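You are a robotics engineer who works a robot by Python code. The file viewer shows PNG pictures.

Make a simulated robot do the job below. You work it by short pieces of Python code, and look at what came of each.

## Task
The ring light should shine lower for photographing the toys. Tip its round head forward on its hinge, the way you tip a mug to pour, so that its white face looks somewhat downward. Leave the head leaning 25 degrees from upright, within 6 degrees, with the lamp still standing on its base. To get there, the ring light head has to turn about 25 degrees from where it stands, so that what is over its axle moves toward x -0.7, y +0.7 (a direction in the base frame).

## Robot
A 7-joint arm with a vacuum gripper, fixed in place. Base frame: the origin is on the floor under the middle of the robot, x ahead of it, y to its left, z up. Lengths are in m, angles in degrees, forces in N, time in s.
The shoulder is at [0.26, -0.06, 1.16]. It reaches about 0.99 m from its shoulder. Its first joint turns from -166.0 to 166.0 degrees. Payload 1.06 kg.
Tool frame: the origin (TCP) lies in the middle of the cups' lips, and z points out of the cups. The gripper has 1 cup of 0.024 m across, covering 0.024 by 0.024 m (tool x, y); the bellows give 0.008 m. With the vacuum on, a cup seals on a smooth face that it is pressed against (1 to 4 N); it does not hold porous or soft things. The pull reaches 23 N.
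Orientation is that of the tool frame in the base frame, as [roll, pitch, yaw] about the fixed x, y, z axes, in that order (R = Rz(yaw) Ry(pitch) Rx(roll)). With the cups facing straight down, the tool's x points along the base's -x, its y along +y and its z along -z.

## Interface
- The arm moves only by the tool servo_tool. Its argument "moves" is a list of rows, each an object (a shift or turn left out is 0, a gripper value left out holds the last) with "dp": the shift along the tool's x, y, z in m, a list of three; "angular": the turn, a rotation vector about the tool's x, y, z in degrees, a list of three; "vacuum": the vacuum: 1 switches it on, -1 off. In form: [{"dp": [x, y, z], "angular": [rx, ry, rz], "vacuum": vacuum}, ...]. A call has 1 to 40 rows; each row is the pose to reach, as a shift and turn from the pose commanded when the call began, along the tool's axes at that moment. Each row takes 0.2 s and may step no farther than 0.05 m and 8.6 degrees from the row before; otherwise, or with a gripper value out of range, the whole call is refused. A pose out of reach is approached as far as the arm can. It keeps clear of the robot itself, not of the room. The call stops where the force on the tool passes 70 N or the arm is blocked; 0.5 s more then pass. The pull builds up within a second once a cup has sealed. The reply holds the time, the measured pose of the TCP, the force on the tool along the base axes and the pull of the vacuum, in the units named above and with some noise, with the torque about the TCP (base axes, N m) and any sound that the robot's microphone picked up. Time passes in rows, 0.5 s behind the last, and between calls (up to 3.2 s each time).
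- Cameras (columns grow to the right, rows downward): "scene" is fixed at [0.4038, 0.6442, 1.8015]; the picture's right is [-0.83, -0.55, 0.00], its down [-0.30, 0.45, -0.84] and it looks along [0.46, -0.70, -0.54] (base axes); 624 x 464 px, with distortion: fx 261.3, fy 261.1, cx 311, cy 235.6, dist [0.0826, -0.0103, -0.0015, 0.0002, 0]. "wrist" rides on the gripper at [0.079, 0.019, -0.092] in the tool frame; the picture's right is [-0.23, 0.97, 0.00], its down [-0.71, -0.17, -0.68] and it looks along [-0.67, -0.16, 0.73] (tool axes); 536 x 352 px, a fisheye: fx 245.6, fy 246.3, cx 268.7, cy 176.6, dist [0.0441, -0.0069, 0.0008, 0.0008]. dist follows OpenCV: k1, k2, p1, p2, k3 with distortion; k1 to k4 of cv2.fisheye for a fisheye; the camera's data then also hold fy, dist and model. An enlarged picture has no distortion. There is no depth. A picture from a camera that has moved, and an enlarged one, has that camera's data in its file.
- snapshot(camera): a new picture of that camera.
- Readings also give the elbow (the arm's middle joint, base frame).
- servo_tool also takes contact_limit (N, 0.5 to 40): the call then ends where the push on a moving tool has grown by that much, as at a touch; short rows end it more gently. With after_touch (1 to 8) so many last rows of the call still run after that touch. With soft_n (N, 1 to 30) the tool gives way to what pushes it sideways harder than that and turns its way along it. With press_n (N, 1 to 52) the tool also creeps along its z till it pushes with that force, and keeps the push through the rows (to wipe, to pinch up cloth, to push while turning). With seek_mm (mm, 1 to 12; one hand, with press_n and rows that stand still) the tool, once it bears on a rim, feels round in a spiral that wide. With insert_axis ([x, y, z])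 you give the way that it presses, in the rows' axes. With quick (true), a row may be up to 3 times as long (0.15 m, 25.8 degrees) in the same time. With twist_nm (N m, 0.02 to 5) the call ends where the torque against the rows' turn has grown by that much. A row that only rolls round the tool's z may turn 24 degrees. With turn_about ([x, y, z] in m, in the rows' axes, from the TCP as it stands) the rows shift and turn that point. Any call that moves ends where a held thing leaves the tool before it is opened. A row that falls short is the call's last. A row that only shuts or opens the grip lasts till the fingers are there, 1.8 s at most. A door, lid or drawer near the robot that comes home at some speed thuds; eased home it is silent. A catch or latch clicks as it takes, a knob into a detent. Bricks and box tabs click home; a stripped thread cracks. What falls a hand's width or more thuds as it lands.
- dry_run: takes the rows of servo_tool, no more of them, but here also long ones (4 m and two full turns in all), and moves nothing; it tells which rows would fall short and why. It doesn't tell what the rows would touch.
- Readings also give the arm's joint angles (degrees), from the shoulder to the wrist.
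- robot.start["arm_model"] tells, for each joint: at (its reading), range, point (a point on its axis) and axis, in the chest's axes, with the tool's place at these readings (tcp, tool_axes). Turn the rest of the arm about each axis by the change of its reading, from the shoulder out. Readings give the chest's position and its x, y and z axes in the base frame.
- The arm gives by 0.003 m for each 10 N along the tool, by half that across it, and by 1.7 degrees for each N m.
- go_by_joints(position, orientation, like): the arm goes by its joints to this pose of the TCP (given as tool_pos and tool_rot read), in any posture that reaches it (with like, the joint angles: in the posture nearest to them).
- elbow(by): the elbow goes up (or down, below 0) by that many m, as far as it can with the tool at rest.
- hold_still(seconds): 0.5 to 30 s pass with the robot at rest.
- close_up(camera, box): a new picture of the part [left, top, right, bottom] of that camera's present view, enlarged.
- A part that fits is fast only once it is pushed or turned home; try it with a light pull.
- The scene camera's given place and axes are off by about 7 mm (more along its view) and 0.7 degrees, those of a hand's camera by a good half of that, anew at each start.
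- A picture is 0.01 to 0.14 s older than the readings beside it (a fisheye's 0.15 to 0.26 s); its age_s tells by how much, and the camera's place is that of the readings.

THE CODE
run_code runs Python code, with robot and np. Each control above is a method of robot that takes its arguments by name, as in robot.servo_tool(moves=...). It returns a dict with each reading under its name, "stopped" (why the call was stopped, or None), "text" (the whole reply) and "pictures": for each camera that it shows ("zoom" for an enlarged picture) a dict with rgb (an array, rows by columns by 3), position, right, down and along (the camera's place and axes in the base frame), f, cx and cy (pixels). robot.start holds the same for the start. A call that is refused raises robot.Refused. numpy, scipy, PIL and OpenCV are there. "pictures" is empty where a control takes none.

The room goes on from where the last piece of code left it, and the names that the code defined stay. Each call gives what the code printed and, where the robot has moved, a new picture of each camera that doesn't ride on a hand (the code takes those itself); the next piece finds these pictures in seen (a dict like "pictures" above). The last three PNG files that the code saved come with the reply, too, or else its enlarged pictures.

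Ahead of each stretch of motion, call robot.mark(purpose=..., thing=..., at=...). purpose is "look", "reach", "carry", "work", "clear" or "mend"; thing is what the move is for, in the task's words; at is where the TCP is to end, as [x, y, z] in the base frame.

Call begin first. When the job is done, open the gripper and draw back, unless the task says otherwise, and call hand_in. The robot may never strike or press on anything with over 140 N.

Request:
begin()

```text
The code runs in /workdir/runs/start0.
t: 0.0
tool_pos: [0.4538, -0.2381, 1.286]
tool_rot: [-179.9, 0.0, -180.0]
force: [0.0, 0.1, 0.8]
torque: [0.0, 0.01, 0.01]
pull: 0.1
joint angles: [23.1, -20.9, -3.2, 128.8, -1.2, 72.0, -25.7]
elbow: [0.1554, -0.017, 1.5613]
chest position: [0.2611, 0.0, 1.1614]
chest axes: [[1.0, 0.0002, -0.0007], [-0.0002, 1.0, 0.0003], [0.0007, -0.0003, 1.0]]
at 0 s; pictures: scene
```

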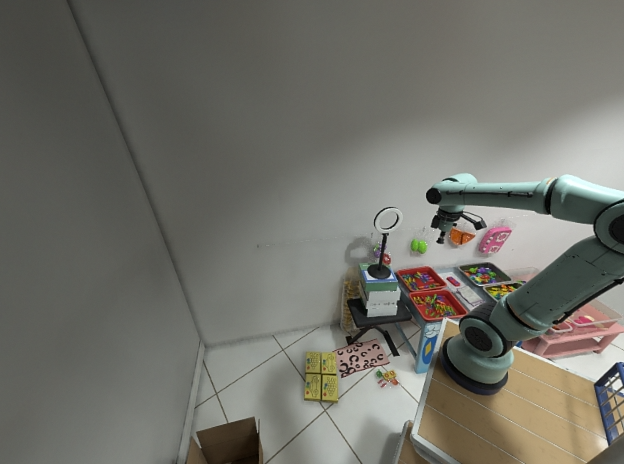

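```python
from PIL import Image
print(robot.start.keys())
print(robot.start['arm_model'])
for k,v in robot.start['pictures'].items():
    print(k,{a:(b if a!='rgb' else b.shape) for a,b in v.items()})
r=robot.close_up(camera='scene',box=[345,195,435,295])
z1=r['pictures']['zoom']
print({a:(b if a!='rgb' else b.shape) for a,b in z1.items()})
Image.fromarray(z1['rgb']).save('z1.png')
r=robot.snapshot(camera='wrist')
w0=r['pictures']['wrist']
print({a:(b if a!='rgb' else b.shape) for a,b in w0.items()})
Image.fromarray(w0['rgb']).resize((1072,704),Image.LANCZOS).save('w0.png')
```

```text
dict_keys(['stopped', 'text', 't', 'tool_pos', 'tool_rot', 'force', 'torque', 'pull', 'joint angles', 'elbow', 'chest position', 'chest axes', 'pictures', 'arm_model'])
{'at': [23.13, -20.89, -3.17, 128.84, -1.19, 72.03, -25.74], 'range': [[-164.0, 164.0], [-84.0, 118.0], [-147.0, 147.0], [2.0, 147.0], [-164.0, 164.0], [-115.0, 115.0], [-172.0, 172.0]], 'point': [[-0.0008, -0.0597, -0.1495], [-0.0009, -0.0596, 0.0005], [-0.0416, -0.0422, 0.1164], [-0.1037, -0.0181, 0.4008], [0.0075, -0.0725, 0.4023], [0.1916, -0.2368, 0.3255], [0.1917, -0.2368, 0.2555]], 'axis': [[0.0007, -0.0003, -1.0], [0.3928, 0.9196, 0.0], [-0.3286, 0.1404, 0.934], [0.4397, 0.8979, 0.0197], [0.8572, -0.413, -0.3078], [0.434, 0.9009, 0.0], [0.0007, -0.0003, -1.0]], 'slides': [False, False, False, False, False, False, False], 'tcp': [0.1918, -0.2369, 0.1275], 'tool_axes': [[-1.0, -0.0002, -0.0007], [-0.0002, 1.0, -0.0003], [0.0007, -0.0003, -1.0]]}
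scene {'position': array([0.4038, 0.6442, 1.8015]), 'right': array([-0.8344, -0.5512,  0.    ]), 'down': array([-0.2963,  0.4485, -0.8432]), 'along': array([ 0.4648, -0.7036, -0.5376]), 'f': 261.3, 'cx': 311.0, 'cy': 235.6, 'fy': 261.1, 'dist': array([ 0.0826, -0.0103, -0.0015,  0.0002,  0.    ]), 'model': 'radial', 'age_s': 0.036, 'rgb': (464, 624, 3)}
wrist {'position': array([ 0.3727, -0.219 ,  1.3777]), 'right': array([ 2.343e-01,  9.721e-01, -3.000e-04]), 'down': array([ 0.7093, -0.1707,  0.6839]), 'along': array([ 0.6648, -0.1605, -0.7295]), 'f': 245.6, 'cx': 268.7, 'cy': 176.6, 'fy': 246.3, 'dist': array([ 0.0441, -0.0069,  0.0008,  0.0008]), 'model': 'fisheye', 'age_s': 0.232, 'rgb': (352, 536, 3)}
{'position': array([0.4038, 0.6442, 1.8015]), 'right': array([-0.8344, -0.5512,  0.    ]), 'down': array([-0.2963,  0.4485, -0.8432]), 'along': array([ 0.4648, -0.7036, -0.5376]), 'f': 1201.9, 'cx': -46.2, 'cy': 186.1, 'age_s': 0.036, 'rgb': (458, 624, 3)}
{'position': array([ 0.3727, -0.219 ,  1.3777]), 'right': array([ 2.343e-01,  9.721e-01, -3.000e-04]), 'down': array([ 0.7093, -0.1707,  0.6839]), 'along': array([ 0.6648, -0.1605, -0.7295]), 'f': 245.6, 'cx': 268.7, 'cy': 176.6, 'fy': 246.3, 'dist': array([ 0.0441, -0.0069,  0.0008,  0.0008]), 'model': 'fisheye', 'age_s': 0.232, 'rgb': (352, 536, 3)}
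at 0 s; pictures: z1.png, w0.png
```

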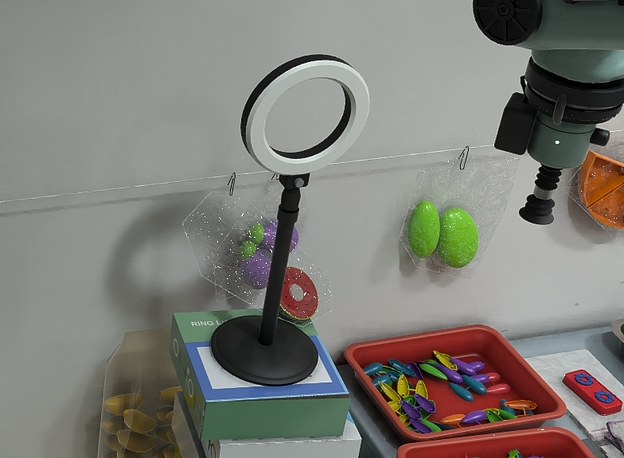

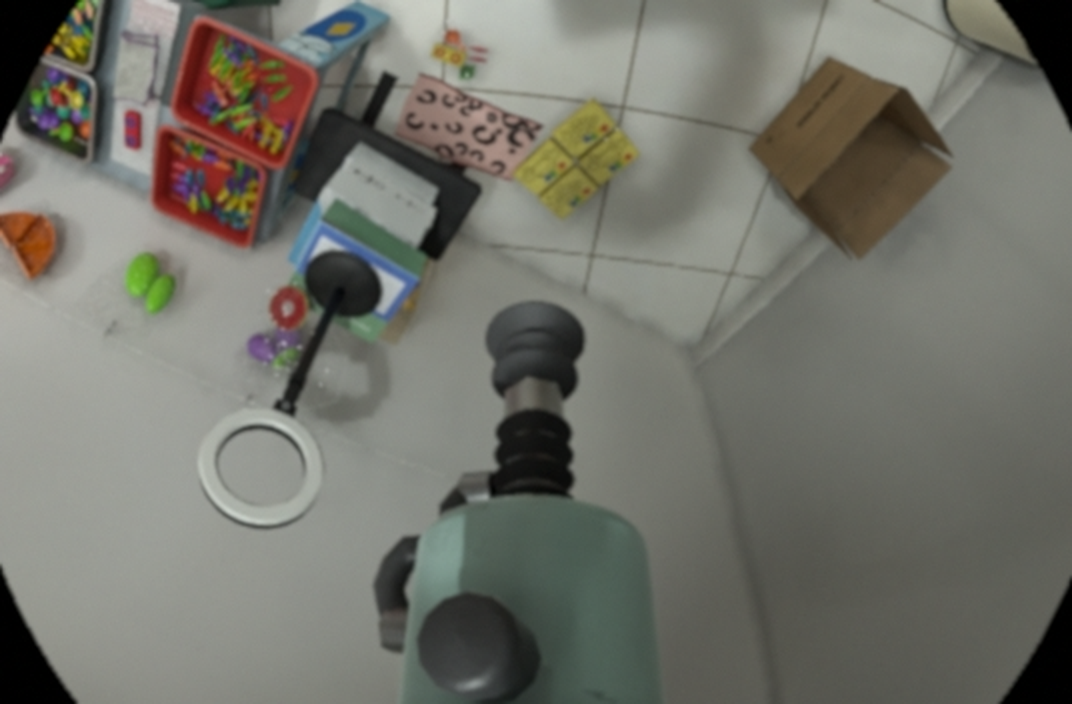

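```python
def cu(cam,box,name):
    r=robot.close_up(camera=cam,box=box)
    z=r['pictures']['zoom']
    print({a:(b if a!='rgb' else b.shape) for a,b in z.items()})
    Image.fromarray(z['rgb']).save(name)
    return z
s1=cu('scene',[360,200,416,242],'s1.png')
w1=cu('wrist',[85,185,185,275],'w1.png')
w2=cu('wrist',[120,100,230,215],'w2.png')
```

```text
{'position': array([0.4038, 0.6442, 1.8015]), 'right': array([-0.8344, -0.5512,  0.    ]), 'down': array([-0.2963,  0.4485, -0.8432]), 'along': array([ 0.4648, -0.7036, -0.5376]), 'f': 2861.5, 'cx': -522.8, 'cy': 388.0, 'age_s': 0.036, 'rgb': (458, 624, 3)}
{'position': array([ 0.3727, -0.219 ,  1.3777]), 'right': array([ 2.343e-01,  9.721e-01, -3.000e-04]), 'down': array([ 0.7093, -0.1707,  0.6839]), 'along': array([ 0.6648, -0.1605, -0.7295]), 'f': 889.8, 'cx': 850.0, 'cy': 25.0, 'age_s': 0.232, 'rgb': (536, 536, 3)}
{'position': array([ 0.3727, -0.219 ,  1.3777]), 'right': array([ 2.343e-01,  9.721e-01, -3.000e-04]), 'down': array([ 0.7093, -0.1707,  0.6839]), 'along': array([ 0.6648, -0.1605, -0.7295]), 'f': 985.8, 'cx': 692.4, 'cy': 358.6, 'age_s': 0.232, 'rgb': (536, 536, 3)}
at 0 s; pictures: s1.png, w1.png, w2.png
```

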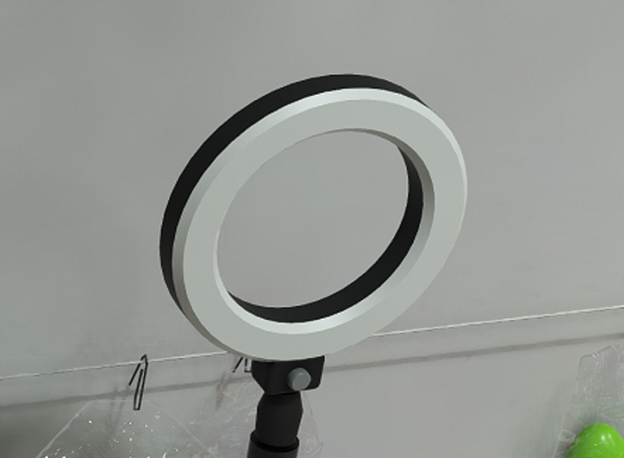

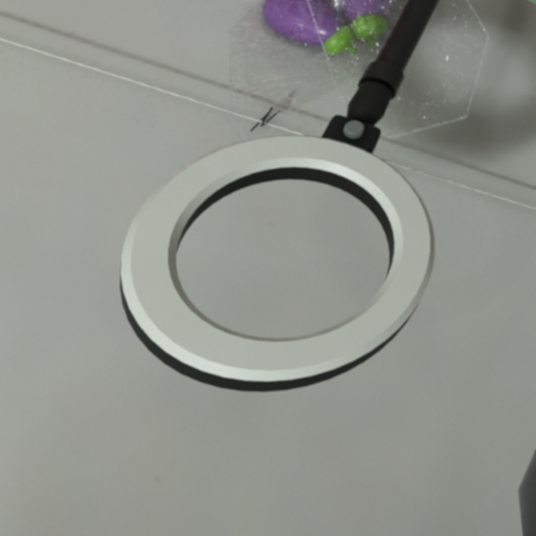

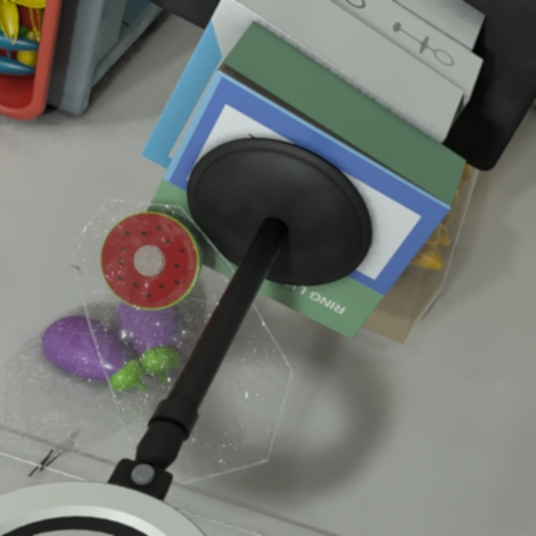

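```python
def ray(p,u,v):
    d=p['right']*(u-p['cx'])/p['f']+p['down']*(v-p['cy'])/p['f']+p['along']
    return np.array(p['position']),d/np.linalg.norm(d)
def proj(p,X):
    X=np.atleast_2d(X)-p['position']
    M=np.array([p['right'],p['down'],p['along']]).T
    c=np.linalg.solve(M,X.T).T
    return np.c_[p['cx']+p['f']*c[:,0]/c[:,2],p['cy']+p['f']*c[:,1]/c[:,2]]
def tri(*obs):
    A=np.zeros((3,3));b=np.zeros(3);R=[]
    for p,u,v in obs:
        o,d=ray(p,u,v);M=np.eye(3)-np.outer(d,d);A+=M;b+=M@o;R.append((o,M))
    X=np.linalg.solve(A,b)
    return X,[np.linalg.norm(M@(X-o)) for o,M in R]
print('knob',tri((s1,300,379),(w1,354,129)))
print('ring c',tri((s1,323,228),(w1,283,250)))
print('pole foot',tri((z1,266,341),(w2,274,228)))
s2=cu('scene',[375,225,395,245],'s2.png')
w3=cu('wrist',[130,185,160,215],'w3.png')
s3=cu('scene',[355,245,411,295],'s3.png')
```

```text
knob (array([ 0.74104608, -0.6499657 ,  0.99523921]), [np.float64(0.004183891045028943), np.float64(0.004183891045029486)])
ring c (array([ 0.7480811 , -0.66411909,  1.07938122]), [np.float64(0.0021777856845331053), np.float64(0.0021777856845326465)])
pole foot (array([ 0.74648064, -0.65345693,  0.73498015]), [np.float64(0.004014200555550702), np.float64(0.004014200555550906)])
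{'position': array([0.4038, 0.6442, 1.8015]), 'right': array([-0.8344, -0.5512,  0.    ]), 'down': array([-0.2963,  0.4485, -0.8432]), 'along': array([ 0.4648, -0.7036, -0.5376]), 'f': 4300.2, 'cx': -897.3, 'cy': 238.7, 'age_s': 0.036, 'rgb': (458, 624, 3)}
{'position': array([ 0.3727, -0.219 ,  1.3777]), 'right': array([ 2.343e-01,  9.721e-01, -3.000e-04]), 'down': array([ 0.7093, -0.1707,  0.6839]), 'along': array([ 0.6648, -0.1605, -0.7295]), 'f': 1999.5, 'cx': 1366.1, 'cy': 58.0, 'age_s': 0.232, 'rgb': (536, 536, 3)}
{'position': array([0.4038, 0.6442, 1.8015]), 'right': array([-0.8344, -0.5512,  0.    ]), 'down': array([-0.2963,  0.4485, -0.8432]), 'along': array([ 0.4648, -0.7036, -0.5376]), 'f': 2407.6, 'cx': -344.7, 'cy': -86.4, 'age_s': 0.036, 'rgb': (458, 624, 3)}
at 0 s; pictures: s2.png, w3.png, s3.png
```

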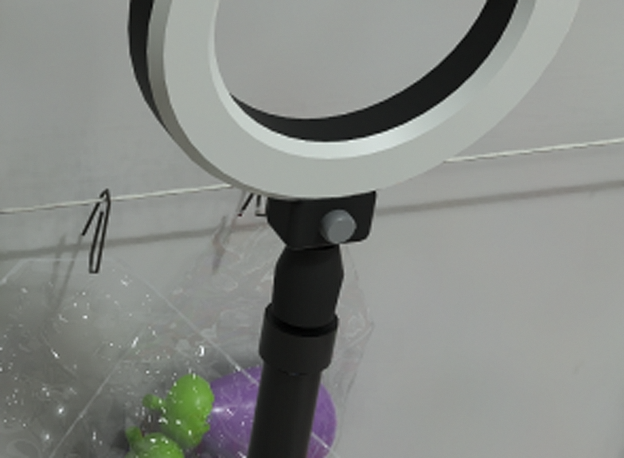

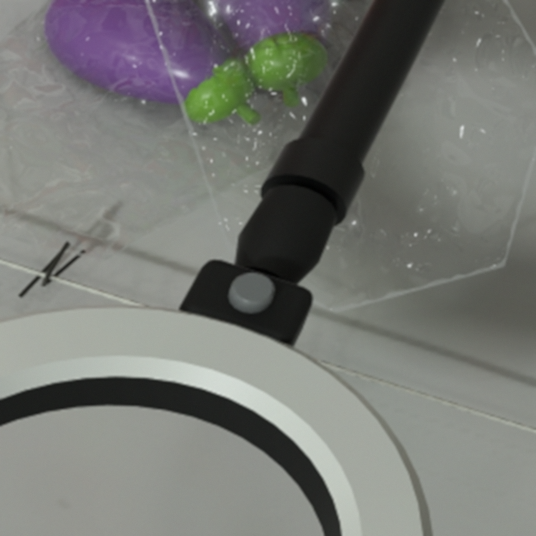

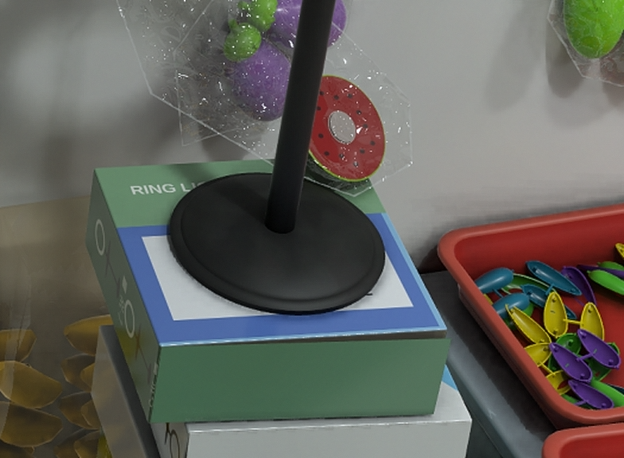

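```python
import cv2
from scipy.optimize import least_squares
from scipy import ndimage as ndi
def enh(p,name,lo,hi,s=2):
    a=np.clip((p['rgb'].astype(float)-lo)/(hi-lo),0,1)*255
    im=Image.fromarray(a.astype(np.uint8)); im=im.resize((im.width*s,im.height*s),Image.BICUBIC); im.save(name)
enh(s1,'a.png',90,210)
enh(w1,'b.png',90,210)
enh(s2,'c.png',0,90)
```

```text
at 0 s; pictures: a.png, b.png, c.png
```

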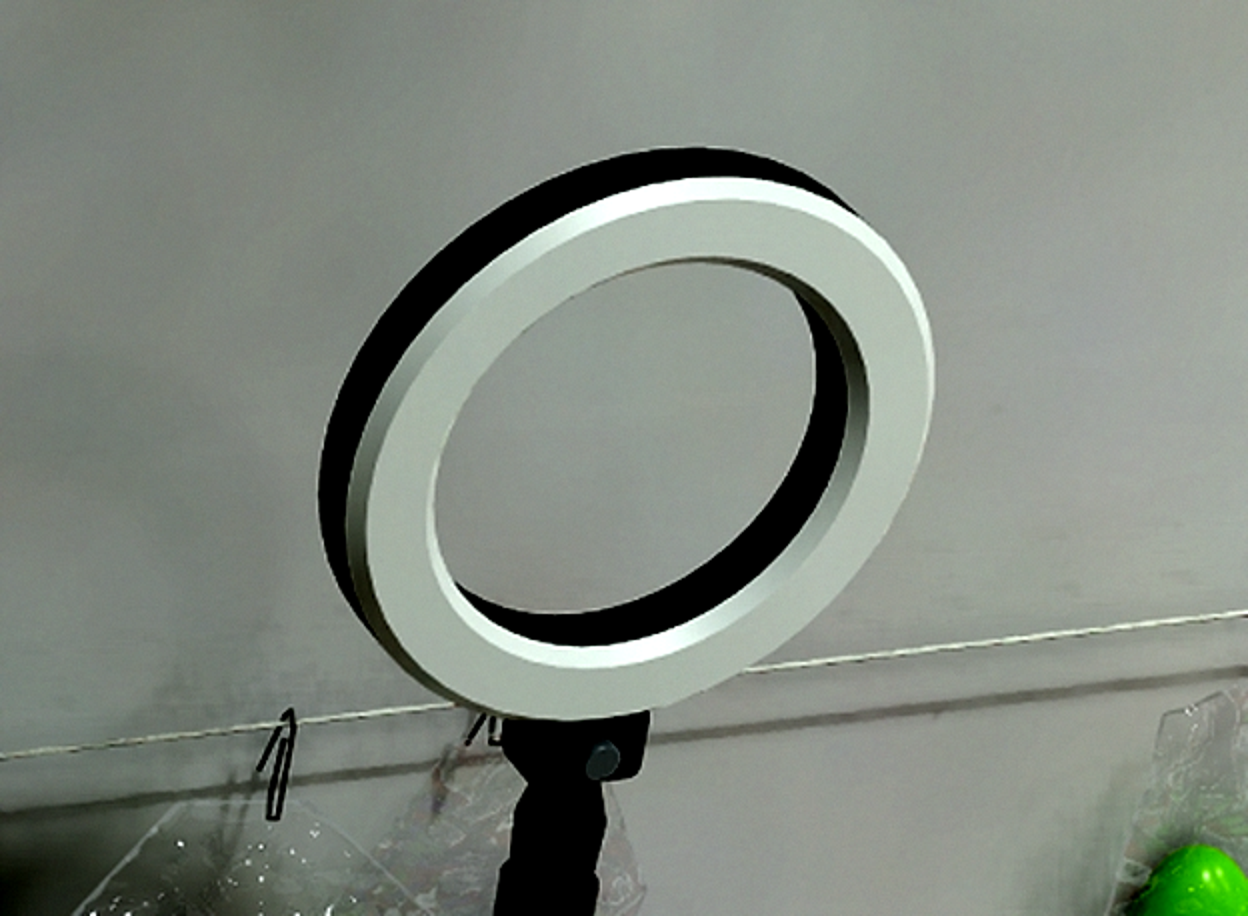

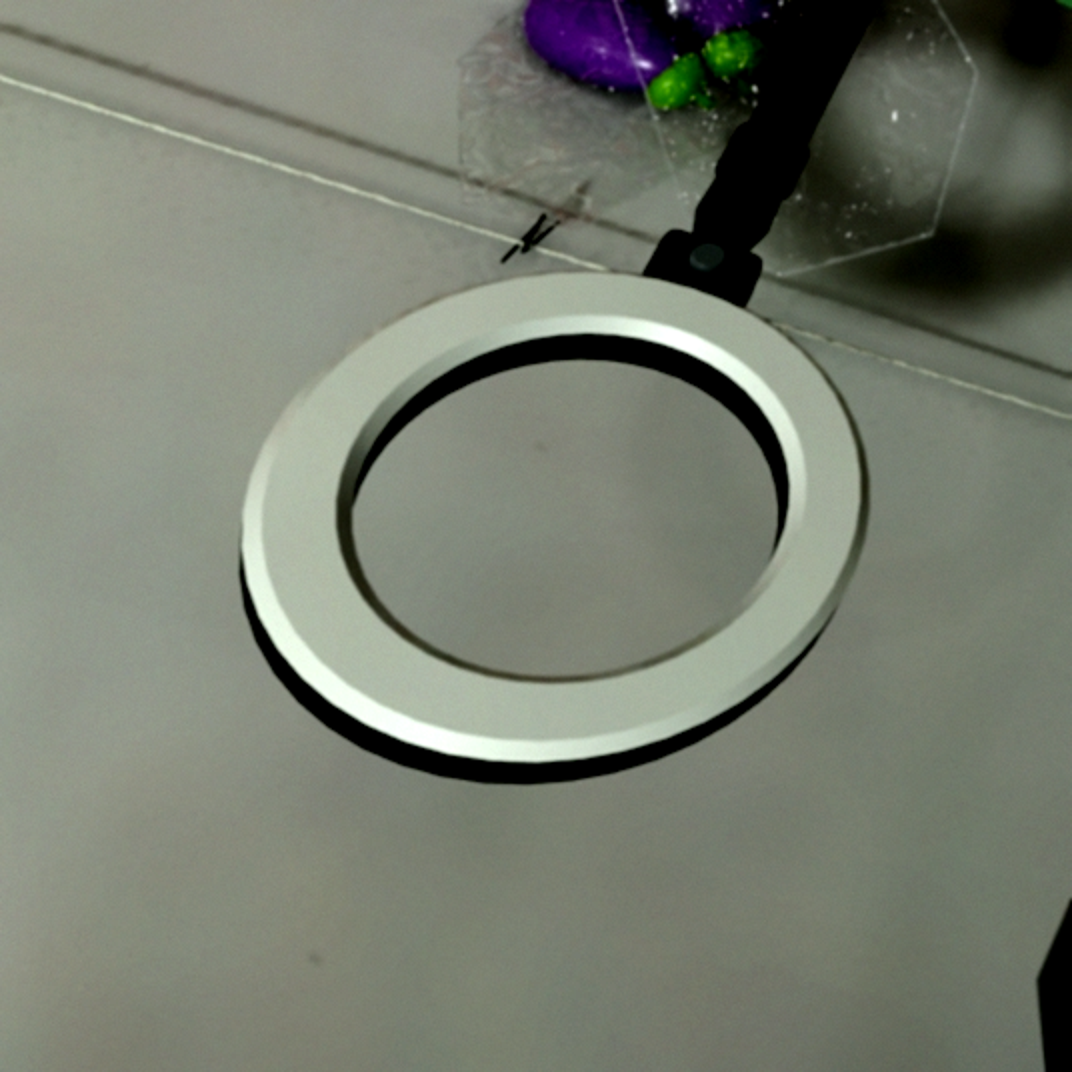

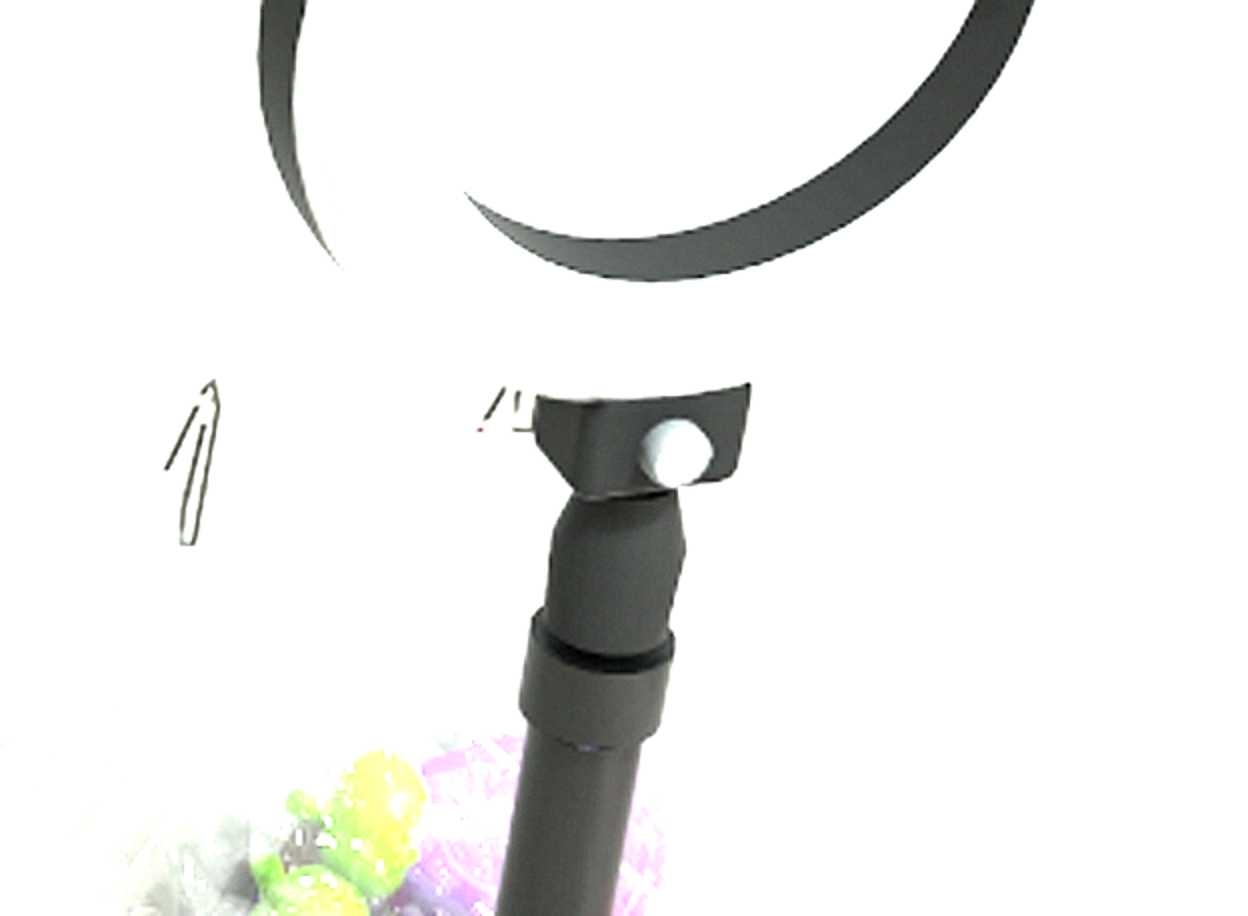

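```python
ptsS={'A':[(720,199),(600,226),(500,300),(400,435),(367,530),(380,610),(830,228),(900,295),(928,380)],
'B':[(590,668),(500,647),(440,580),(425,520),(700,640),(800,562),(868,410),(840,315),(700,257),(780,270)],
'C':[(720,177),(600,198),(500,256),(400,365),(347,500),(810,193)],
'D':[(585,646),(500,626),(700,614),(800,522),(848,400)],
'E':[(690,147),(560,174),(430,260),(345,380),(319,490),(780,163)],
'F':[(560,614),(480,597),(700,566),(790,460),(816,360)]}
ptsW={'A':[(540,741),(400,713),(300,635),(262,520),(860,480),(830,395),(680,716)],
'B':[(600,314),(700,339),(790,420),(805,490),(550,684),(420,650),(336,520),(380,410),(480,341),(660,662)],
'C':[(530,762),(400,740),(300,675),(245,570),(660,744),(780,675)],
'D':[(590,334),(700,362),(775,435),(460,367),(380,440),(550,676),(400,622)],
'E':[(520,784),(400,763),(300,705),(640,765)],
'F':[(585,360),(700,392),(765,460),(460,391),(390,445)]}
def frame(az,tilt):
    # az: azimuth of the face normal; tilt>0: face looks downward
    a=np.radians(az);t=np.radians(tilt)
    h=np.array([np.cos(a),np.sin(a),0]);zz=np.array([0,0,1.])
    n=h*np.cos(t)-zz*np.sin(t);u=zz*np.cos(t)+h*np.sin(t)
    return n,u,np.cross(u,n)
TH=np.linspace(0,2*np.pi,721)
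def circ(c,az,tilt,r,d,th=TH):
    n,u,s=frame(az,tilt)
    return c-n*d+r*(np.outer(np.cos(th),u)+np.outer(np.sin(th),s))
def dist2(P,curve):
    a=curve[:-1];b=curve[1:];ab=b-a
    out=[]
    for p in P:
        t=np.clip(((p-a)*ab).sum(1)/(ab*ab).sum(1),0,1);q=a+ab*t[:,None]
        d=np.linalg.norm(p-q,axis=1);i=d.argmin()
        v=p-q[i]
        out.append(d[i]*np.sign(ab[i,0]*v[1]-ab[i,1]*v[0]))
    return np.array(out)
def shape(q):
    ra,rb,ro,ri,d1,d2=q
    return {'A':(ra,0),'B':(rb,0),'C':(ro,d1),'D':(ri,d1),'E':(ro,d2),'F':(ri,d2)}
def res(x):
    out=[]
    sh=shape(x[5:11])
    for p,pts,off in((s1,ptsS,x[11:13]),(w1,ptsW,x[13:15])):
        for k,P in pts.items():
            P=(np.array(P)+.5)/2-.5
            out+=list(dist2(P,proj(p,circ(x[:3],x[3],x[4],*sh[k]))+off*p['f']))
    out+=list(x[11:13]/0.012*.5)+list(x[13:15]/0.008*.5)
    return np.array(out)
x0=np.r_[0.745,-0.66,1.08,135,0,0.077,0.06,0.08,0.057,0.008,0.022,0,0,0,0]
f=least_squares(res,x0,x_scale=np.r_[[.01]*3,5,5,[.005]*6,[.005]*4])
np.set_printoptions(precision=4,suppress=True)
print(f.x,np.std(f.fun))
fit0=f.x.copy()
```

```text
[  0.7407  -0.6408   1.0827 135.8298   0.192    0.075    0.0593   0.0793
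   0.0555   0.0048   0.0209   0.0008  -0.0056  -0.0119  -0.0029] 1.0309525353925275
at 0 s; pictures: none, as the robot has not moved
```

```python
t1=cu('scene',[420,195,490,250],'t1.png')
print('tcp in t1',proj(t1,np.array([0.4538,-0.2381,1.286])+np.outer([0,.02,.04,.06,.08,.1],[0,0,1])))
print('clip',tri((s2,245,215),(w3,22,295)))
print('donut',tri((s3,342,127),(w2,149,261)))
print('ball top',tri((s2,309,262),(w3,281,256)))
print('collar top',tri((s2,301,317),(w3,305,198)))
s4=cu('scene',[330,190,520,340],'s4.png')
w4=cu('wrist',[0,60,260,280],'w4.png')
```

```text
{'position': array([0.4038, 0.6442, 1.8015]), 'right': array([-0.8344, -0.5512,  0.    ]), 'down': array([-0.2963,  0.4485, -0.8432]), 'along': array([ 0.4648, -0.7036, -0.5376]), 'f': 2208.4, 'cx': -872.5, 'cy': 337.4, 'age_s': 0.036, 'rgb': (458, 624, 3)}
tcp in t1 [[193.472  395.227 ]
 [206.0615 354.9959]
 [218.9519 313.8033]
 [232.1541 271.6142]
 [245.6796 228.3919]
 [259.5404 184.0982]]
clip (array([ 0.8435, -0.883 ,  0.854 ]), [np.float64(0.006493044339589093), np.float64(0.006493044339589064)])
donut (array([ 0.7432, -0.7569,  0.752 ]), [np.float64(0.004919044325546781), np.float64(0.004919044325546446)])
ball top (array([ 0.7507, -0.657 ,  0.9721]), [np.float64(0.004657992791491787), np.float64(0.004657992791491948)])
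collar top (array([ 0.7504, -0.6589,  0.9479]), [np.float64(0.004733315932044711), np.float64(0.004733315932044966)])
{'position': array([0.4038, 0.6442, 1.8015]), 'right': array([-0.8344, -0.5512,  0.    ]), 'down': array([-0.2963,  0.4485, -0.8432]), 'along': array([ 0.4648, -0.7036, -0.5376]), 'f': 805.0, 'cx': -24.9, 'cy': 140.1, 'age_s': 0.036, 'rgb': (458, 624, 3)}
{'position': array([ 0.3727, -0.219 ,  1.3777]), 'right': array([ 0.2343,  0.9721, -0.0003]), 'down': array([ 0.7093, -0.1707,  0.6839]), 'along': array([ 0.6648, -0.1605, -0.7295]), 'f': 186.0, 'cx': 398.7, 'cy': 398.7, 'age_s': 0.232, 'rgb': (536, 536, 3)}
at 0 s; pictures: t1.png, s4.png, w4.png
```

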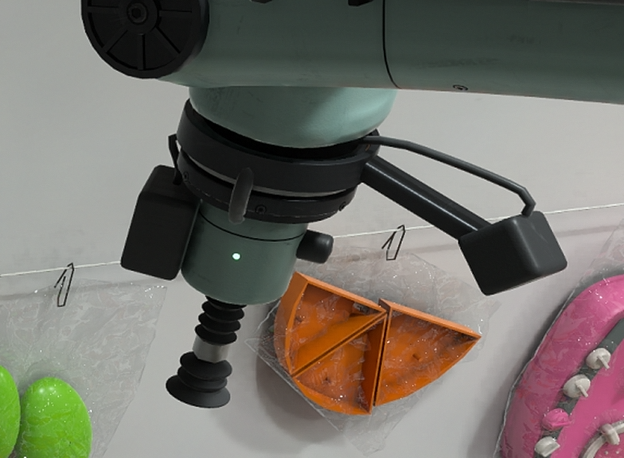

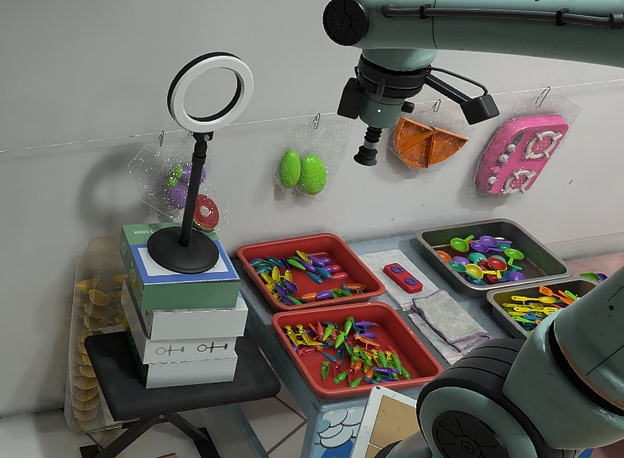

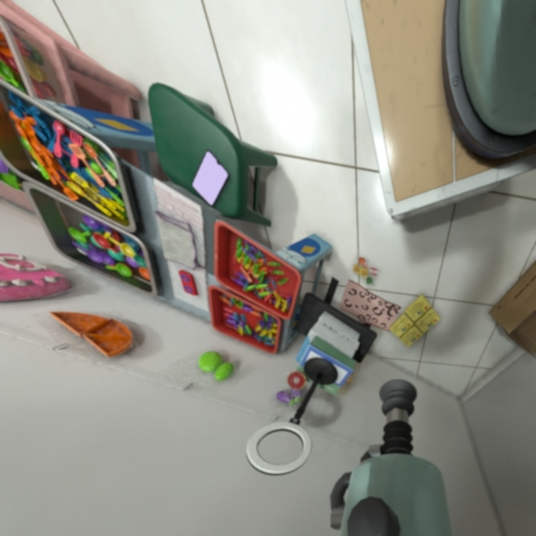

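```python
from scipy.spatial.transform import Rotation as Rot
print('green1',tri((s4,290,169),(w4,224,371)))
print('green2',tri((s4,313,174),(w4,210,361)))
print('clip g',tri((s4,317,121),(w4,187,386)))
print('clip o',tri((s4,437,106),(w4,61,347)))
def Rtool(alpha,xaz,az=135.8):
    n,u,s=frame(az,alpha)
    z=-u
    x=np.array([np.cos(np.radians(xaz)),np.sin(np.radians(xaz)),0]);x-=z*(x@z);x/=np.linalg.norm(x)
    return np.array([x,np.cross(z,x),z]).T
cmdP=np.array(robot.start['tool_pos']);cmdR=Rot.from_euler('xyz',robot.start['tool_rot'],degrees=True).as_matrix()
def rows(poses,P0=None,R0=None):
    P0=cmdP if P0 is None else P0;R0=cmdR if R0 is None else R0
    return [{'dp':[float(a) for a in R0.T@(P-P0)],'angular':[float(a) for a in Rot.from_matrix(R0.T@R).as_rotvec(degrees=True)]} for P,R in poses]
h=frame(135.8,0)[0]
Pb=np.array([0.745,-0.653,1.15])-h*0.05
for al in (15,20,25,30,35):
    for xaz in (225.8,135.8):
        r=robot.dry_run(moves=rows([(Pb+[0,0,.04],Rtool(al,xaz)),(Pb,Rtool(al,xaz))]))
        print(al,xaz,r['text'])
```

```text
green1 (array([ 0.6355, -1.0206,  0.7486]), [np.float64(0.006662404624197224), np.float64(0.0066624046241969105)])
green2 (array([ 0.5878, -1.0468,  0.7378]), [np.float64(0.006804060600436915), np.float64(0.006804060600436823)])
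clip g (array([ 0.6153, -1.0827,  0.8515]), [np.float64(0.007106638302294432), np.float64(0.007106638302294549)])
clip o (array([ 0.3996, -1.3513,  0.8305]), [np.float64(0.006419684537878451), np.float64(0.006419684537878081)])
15 225.8 every row is in reach
15 135.8 every row is in reach
20 225.8 every row is in reach
20 135.8 every row is in reach
25 225.8 every row is in reach
25 135.8 every row is in reach
30 225.8 every row is in reach
30 135.8 every row is in reach
35 225.8 every row is in reach
35 135.8 every row is in reach
at 0 s; pictures: scene
```

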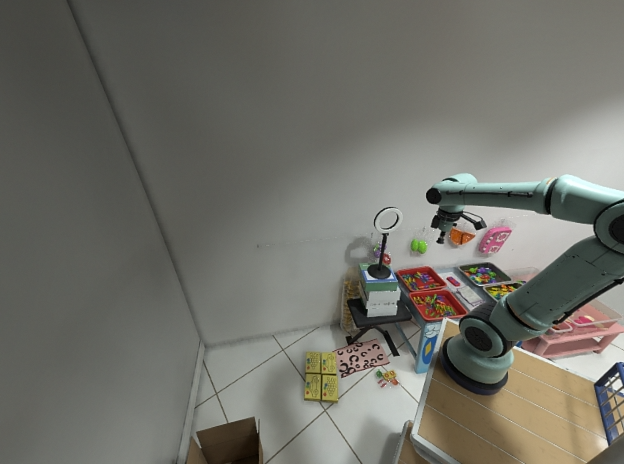

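```python
from scipy.spatial.transform import Slerp
def go(poses,**kw):
    global cmdP,cmdR
    r=robot.servo_tool(moves=rows(poses),**kw)
    if r['stopped'] is None:
        cmdP,cmdR=poses[-1][0].copy(),poses[-1][1].copy()
    else:
        cmdP=np.array(r['tool_pos']);cmdR=Rot.from_euler('xyz',r['tool_rot'],degrees=True).as_matrix()
    print(r['text'])
    return r
R1=Rtool(20,225.8)
P1=np.array([0.744,-0.650,1.205])-h*0.045
N=20
sl=Slerp([0,1],Rot.from_matrix([cmdR,R1]))
ss=(1-np.cos(np.pi*np.arange(1,N+1)/N))/2
mid=P1+h*0.15+np.array([0,0,0.06])
poses=[((1-s)**2*cmdP+2*s*(1-s)*mid+s*s*P1,sl(s).as_matrix()) for s in ss]
print(max(np.linalg.norm(np.diff([cmdP]+[p for p,_ in poses],axis=0),axis=1)))
if max(np.linalg.norm(np.diff([cmdP]+[p for p,_ in poses],axis=0),axis=1))>0.049:
    N=23;ss=(1-np.cos(np.pi*np.arange(1,N+1)/N))/2
    poses=[((1-s)**2*cmdP+2*s*(1-s)*mid+s*s*P1,sl(s).as_matrix()) for s in ss]
robot.mark(purpose='reach',thing='ring light head',at=[float(a) for a in P1])
r=go(poses)
print(P1)
r=robot.snapshot(camera='wrist')
w5=r['pictures']['wrist']
Image.fromarray(w5['rgb']).resize((1072,704),Image.LANCZOS).save('w5.png')
```

```text
0.04698274874339419
t: 5.2
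tool_pos: [0.7748, -0.6808, 1.205]
tool_rot: [-160.1, 0.2, -134.3]
force: [-1.3, -0.3, 0.3]
torque: [0.01, 0.01, 0.04]
pull: 0.0
joint angles: [45.8, 56.7, 0.8, 33.0, -0.1, 70.2, -91.1]
elbow: [0.5161, -0.325, 1.3553]
joints allow a turn about the tool's z of: [270.0, -90.0]
chest position: [0.2611, -0.0019, 1.1597]
chest axes: [[1.0, 0.0, -0.0011], [0.0, 1.0, 0.0013], [0.0011, -0.0013, 1.0]]
[ 0.7763 -0.6814  1.205 ]
at 5 s; pictures: scene, w5.png
```

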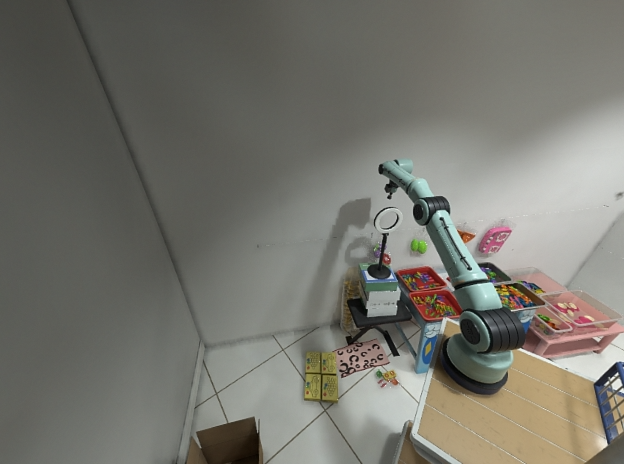

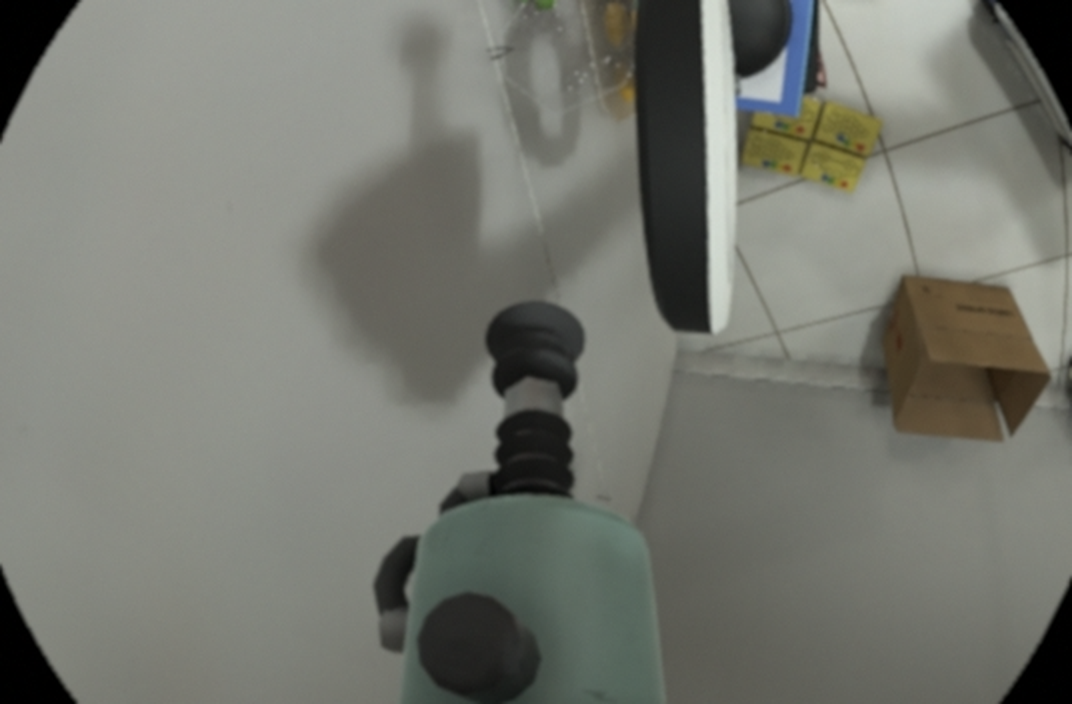

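```python
rd1=r
w6=cu('wrist',[230,0,420,200],'w6.png')
s5=cu('scene',[355,180,425,245],'s5.png')
print(proj(s5,np.array(r['tool_pos'])),proj(w6,np.array(r['tool_pos'])))
print(r['text'])
def overlay(p,x,name,s=2,off=(0,0)):
    im=np.array(Image.fromarray(p['rgb']).resize((p['rgb'].shape[1]*s,p['rgb'].shape[0]*s),Image.BICUBIC))
    cols={'A':(255,0,0),'B':(255,0,0),'C':(0,255,0),'D':(0,255,0),'E':(0,128,255),'F':(0,128,255)}
    for k,v in shape(x[5:11]).items():
        c=(proj(p,circ(x[:3],x[3],x[4],*v,th=TH[::6]))+np.array(off)*p['f']+.5)*s-.5
        for q in c: cv2.circle(im,(int(round(q[0])),int(round(q[1]))),1,cols[k],-1)
    Image.fromarray(im).save(name)
overlay(w6,fit0,'w6.png');overlay(s5,fit0,'s5.png',off=fit0[11:13])
```

```text
{'position': array([ 0.6848, -0.7029,  1.286 ]), 'right': array([-0.489 ,  0.8071, -0.3308]), 'down': array([0.441 , 0.556 , 0.7046]), 'along': array([ 0.7525,  0.1987, -0.6278]), 'f': 490.2, 'cx': 106.2, 'cy': 483.2, 'age_s': 0.225, 'rgb': (536, 536, 3)}
{'position': array([0.4038, 0.6442, 1.8015]), 'right': array([-0.8344, -0.5512,  0.    ]), 'down': array([-0.2963,  0.4485, -0.8432]), 'along': array([ 0.4648, -0.7036, -0.5376]), 'f': 1854.0, 'cx': -241.5, 'cy': 391.9, 'age_s': 0.096, 'rgb': (458, 624, 3)}
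Traceback (most recent call last):
  File "code9", line 5, in <module>
    print(proj(s5,np.array(r['tool_pos'])),proj(w6,np.array(r['tool_pos'])))
                           ~^^^^^^^^^^^^
KeyError: 'tool_pos'
at 5 s; pictures: w6.png, s5.png
```

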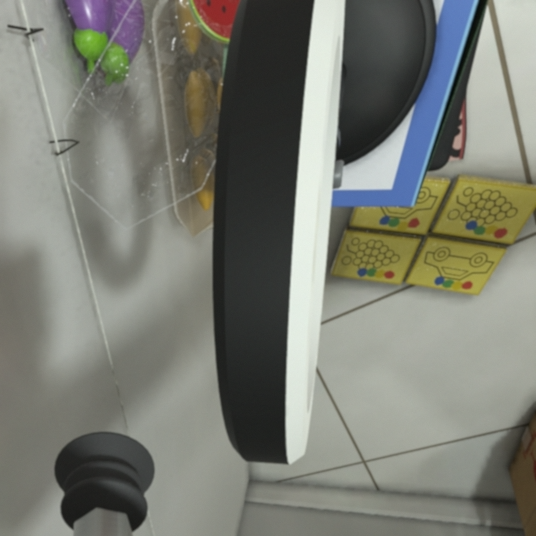

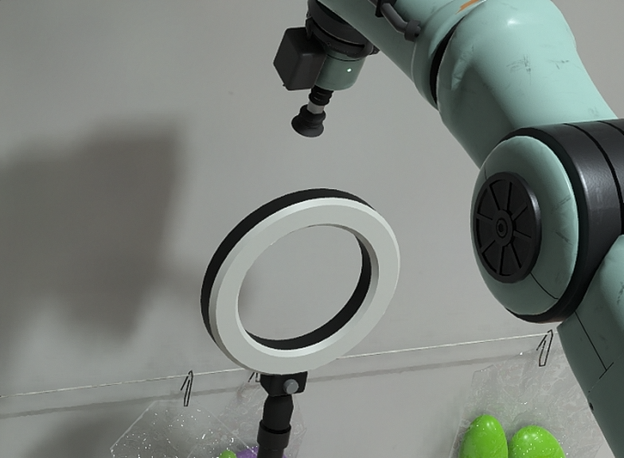

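```python
tcp0=np.array(robot.start['tool_pos']);tcp1=np.array([0.7748,-0.6808,1.205])
print(proj(s5,tcp1),proj(w6,tcp1))
def overlay(p,x,name,s=2,off=(0,0),gam=1):
    a=(255*(p['rgb']/255.)**gam).astype(np.uint8)
    im=np.array(Image.fromarray(a).resize((p['rgb'].shape[1]*s,p['rgb'].shape[0]*s),Image.BICUBIC))
    cols={'A':(255,0,0),'B':(255,0,0),'C':(0,255,0),'D':(0,255,0),'E':(0,128,255),'F':(0,128,255)}
    for k,v in shape(x[5:11]).items():
        c=(proj(p,circ(x[:3],x[3],x[4],*v,th=TH[::6]))+np.array(off)*p['f']+.5)*s-.5
        for q in c: cv2.circle(im,(int(round(q[0])),int(round(q[1]))),1,cols[k],-1)
    Image.fromarray(im).save(name)
overlay(w6,fit0,'w6.png',gam=.6);overlay(s5,fit0,'s5.png',off=fit0[11:13])
```

```text
[[305.8494 130.0812]] [[108.642  462.9023]]
at 5 s; pictures: w6.png, s5.png
```

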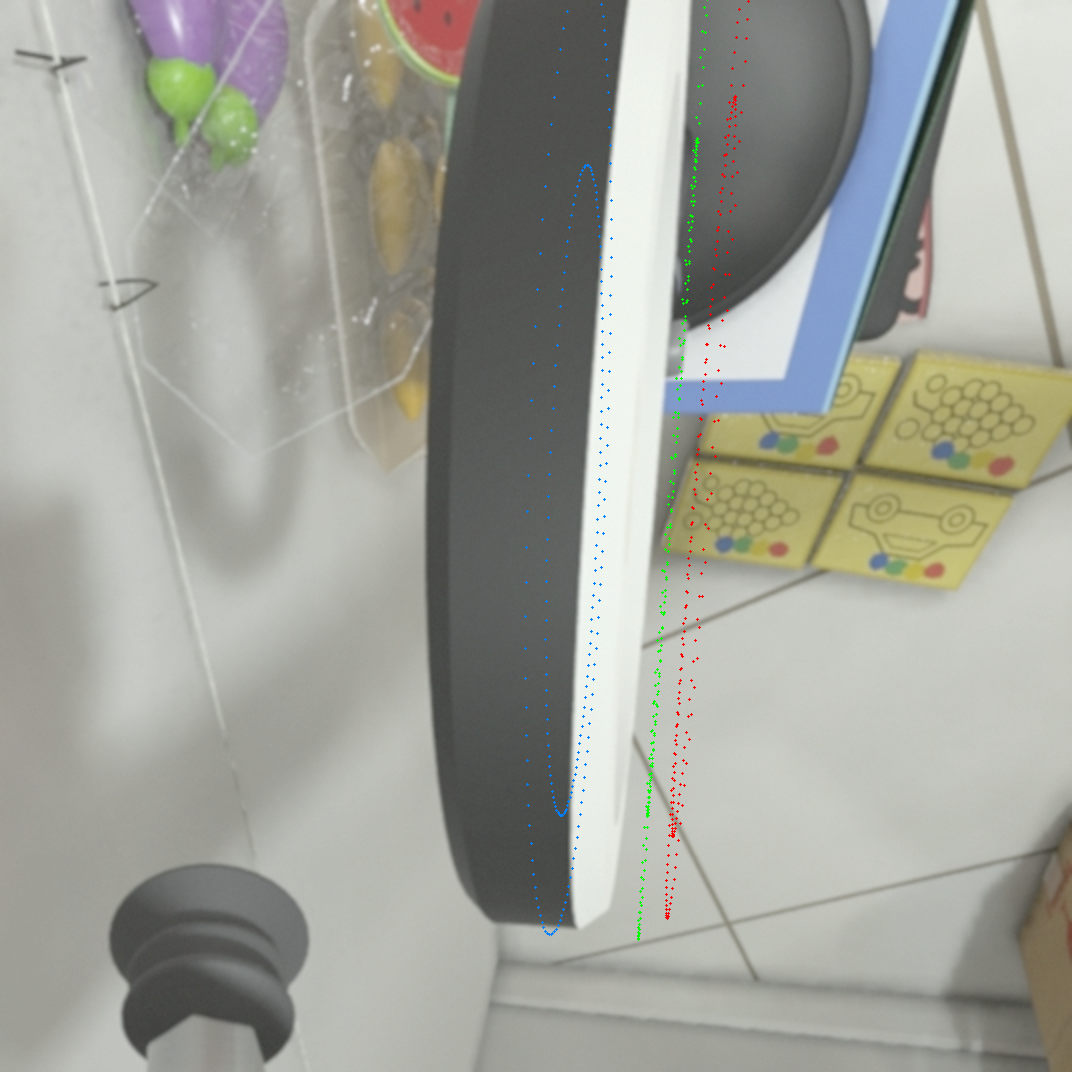

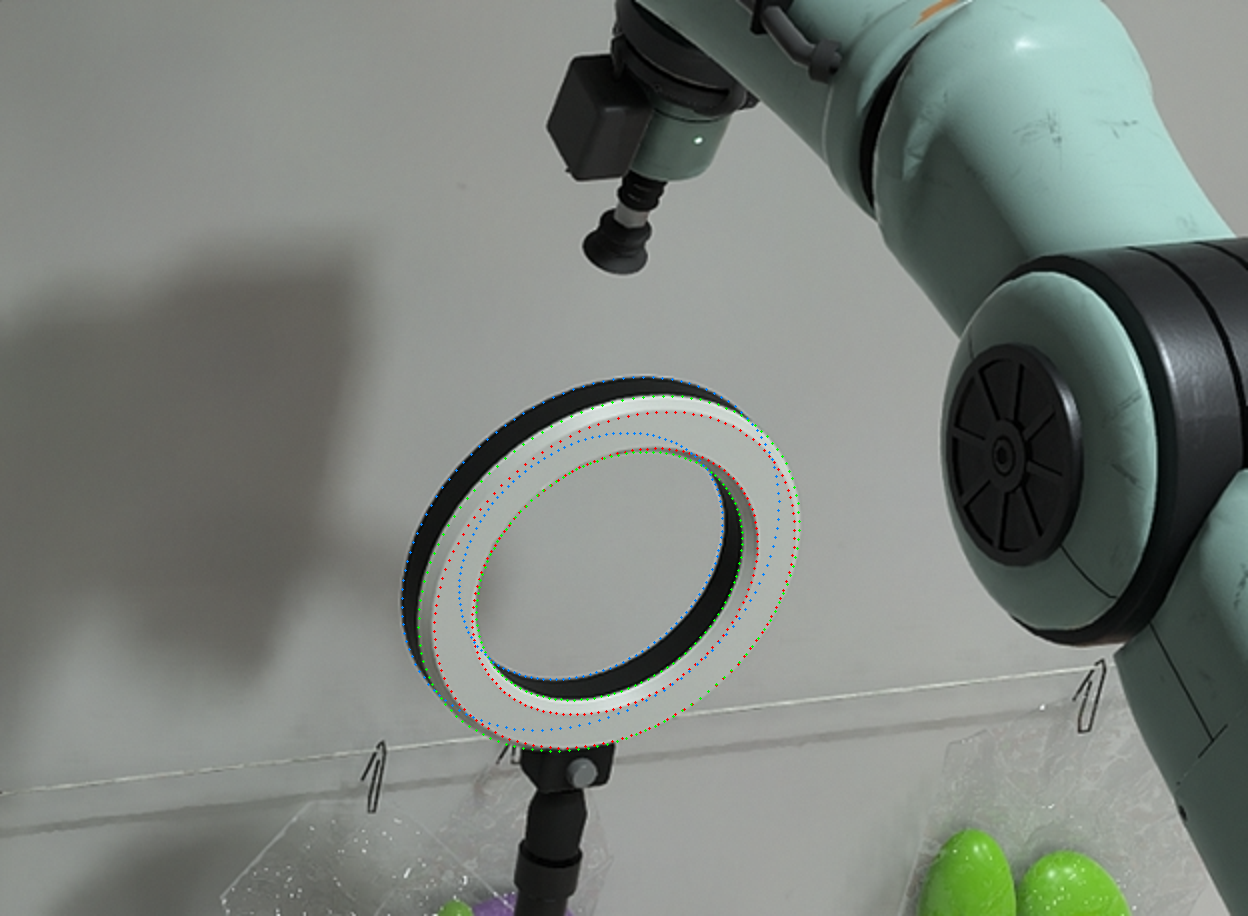

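```python
ptsW6={'C':[(626,0),(608,200),(594,400),(582,600),(572,800),(572,890),(578,929)],
'E':[(495,0),(470,170),(452,400),(447,600),(455,780),(470,870),(497,921)],
'G':[(483,0),(446,150),(428,400),(428,600),(440,800),(462,885)],
'A':[(692,0),(678,240),(665,410),(643,640),(632,735),(610,900)]}
lipW6=[(110,940),(130,892),(165,872),(210,864),(255,874),(290,897),(308,940),(296,982),(125,985)]
def corr(p,e):
    M=np.array([p['right'],p['down'],p['along']]).T
    M2=M@Rot.from_rotvec(e[3:6]).as_matrix()
    q=dict(p);q['position']=np.array(p['position'])+M@e[:3];q['right'],q['down'],q['along']=M2.T
    return q
Rm1=Rot.from_euler('xyz',[-160.1,0.2,-134.3],degrees=True).as_matrix()
def shp(x):
    sh=shape(x[5:11]);sh['G']=(x[7]-0.003,x[11]);return sh
tie=[[(s2,'s',339,227),(w3,'w',251,291),(w6,'w',342,174)],   # knob face centre
     [(s3,'s',342,127),(w2,'w',149,261)],
     [(s3,'s',160,344),(w2,'w',451,208),(w6,'w',415,206)],
     [(s3,'s',446,330),(w2,'w',217,70)]]
def res2(x):
    es,ew=x[12:18],x[18:24];sh=shp(x);out=[]
    for p,pts,e,wt in((s1,ptsS,es,1),(w1,ptsW,ew,1),(w6,ptsW6,ew,.7)):
        q=corr(p,e)
        for k,P in pts.items():
            out+=list(wt*dist2((np.array(P)+.5)/2-.5,proj(q,circ(x[:3],x[3],x[4],*sh[k]))))
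    lip=tcp1+0.012*(np.outer(np.cos(TH),Rm1[:,0])+np.outer(np.sin(TH),Rm1[:,1]))
    out+=list(.5*dist2((np.array(lipW6)+.5)/2-.5,proj(corr(w6,ew),lip)))
    out+=list((proj(corr(t1,es),tcp0)[0]-[197.5,392])/3)
    out+=list((proj(corr(s5,es),tcp1)[0]-[307.6,123.3])/2)
    for i,T in enumerate(tie):
        X=x[24+3*i:27+3*i]
        for p,k,u,v in T: out+=list((proj(corr(p,es if k=='s' else ew),X)[0]-[u,v])/max(2,p['f']/700))
    out+=list(es[:3]/[.005,.005,.008])+list(es[3:]/.008)+list(ew[:3]/.003)+list(ew[3:]/.005)
    return np.array(out)
x0=np.r_[fit0[:11],0.024,np.zeros(12),np.concatenate([tri(*[(p,u,v) for p,k,u,v in T])[0] for T in tie])]
x0[:3]-=h*0.012
f=least_squares(res2,x0,x_scale=np.r_[[.01]*3,5,5,[.005]*(len(x0)-5)],loss='soft_l1')
fit1=f.x.copy();es,ew=fit1[12:18],fit1[18:24]
print(fit1[:12]);print(es,ew);print(fit1[24:].reshape(-1,3));print(np.std(f.fun));print(f.fun[-40:])
S=lambda p:corr(p,es);W=lambda p:corr(p,ew)
print('ball top',tri((S(s2),309,262),(W(w3),281,256)))
print('collar top',tri((S(s2),301,317),(W(w3),305,198)))
print('pole foot',tri((S(s3),281,224),(W(w2),274,228)))
overlay(W(w6),fit1,'w6.png',gam=.6);overlay(S(s1),fit1,'s5.png')
```

```text
[  0.7452  -0.6505   1.0804 135.2138  -0.0373   0.0754   0.0596   0.0797
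   0.0556   0.0045   0.0208   0.0243]
[-0.0012 -0.0034 -0.0005 -0.0054 -0.0008  0.0011] [ 0.0015 -0.0028  0.0022 -0.0054 -0.0025 -0.0095]
[[ 0.7427 -0.6486  0.9932]
 [ 0.7495 -0.7648  0.7428]
 [ 0.779  -0.5222  0.7059]
 [ 0.6275 -0.6443  0.7021]]
0.9084150971361291
[-0.2107 -0.3842 -1.6231 -1.7314  0.1227 -0.5612  0.6799  0.2098  0.2456
  0.0699 -0.0221 -0.0457 -0.0616  0.1188 -0.102  -0.3147  0.0474 -0.2113
  0.1079  0.219  -0.0793  0.1199 -0.0111  0.0766 -0.0668 -0.0973  0.0067
 -0.0774 -0.2363 -0.6893 -0.0569 -0.6783 -0.1     0.1372  0.485  -0.9344
  0.7493 -1.0887 -0.5081 -1.907 ]
ball top (array([ 0.7533, -0.6566,  0.9699]), [np.float64(0.0006433926747987453), np.float64(0.0006433926747986269)])
collar top (array([ 0.7533, -0.6593,  0.9449]), [np.float64(0.0006068791782703932), np.float64(0.0006068791782702397)])
pole foot (array([ 0.7523, -0.6603,  0.7251]), [np.float64(0.0008361458774859038), np.float64(0.0008361458774858902)])
at 5 s; pictures: w6.png, s5.png
```

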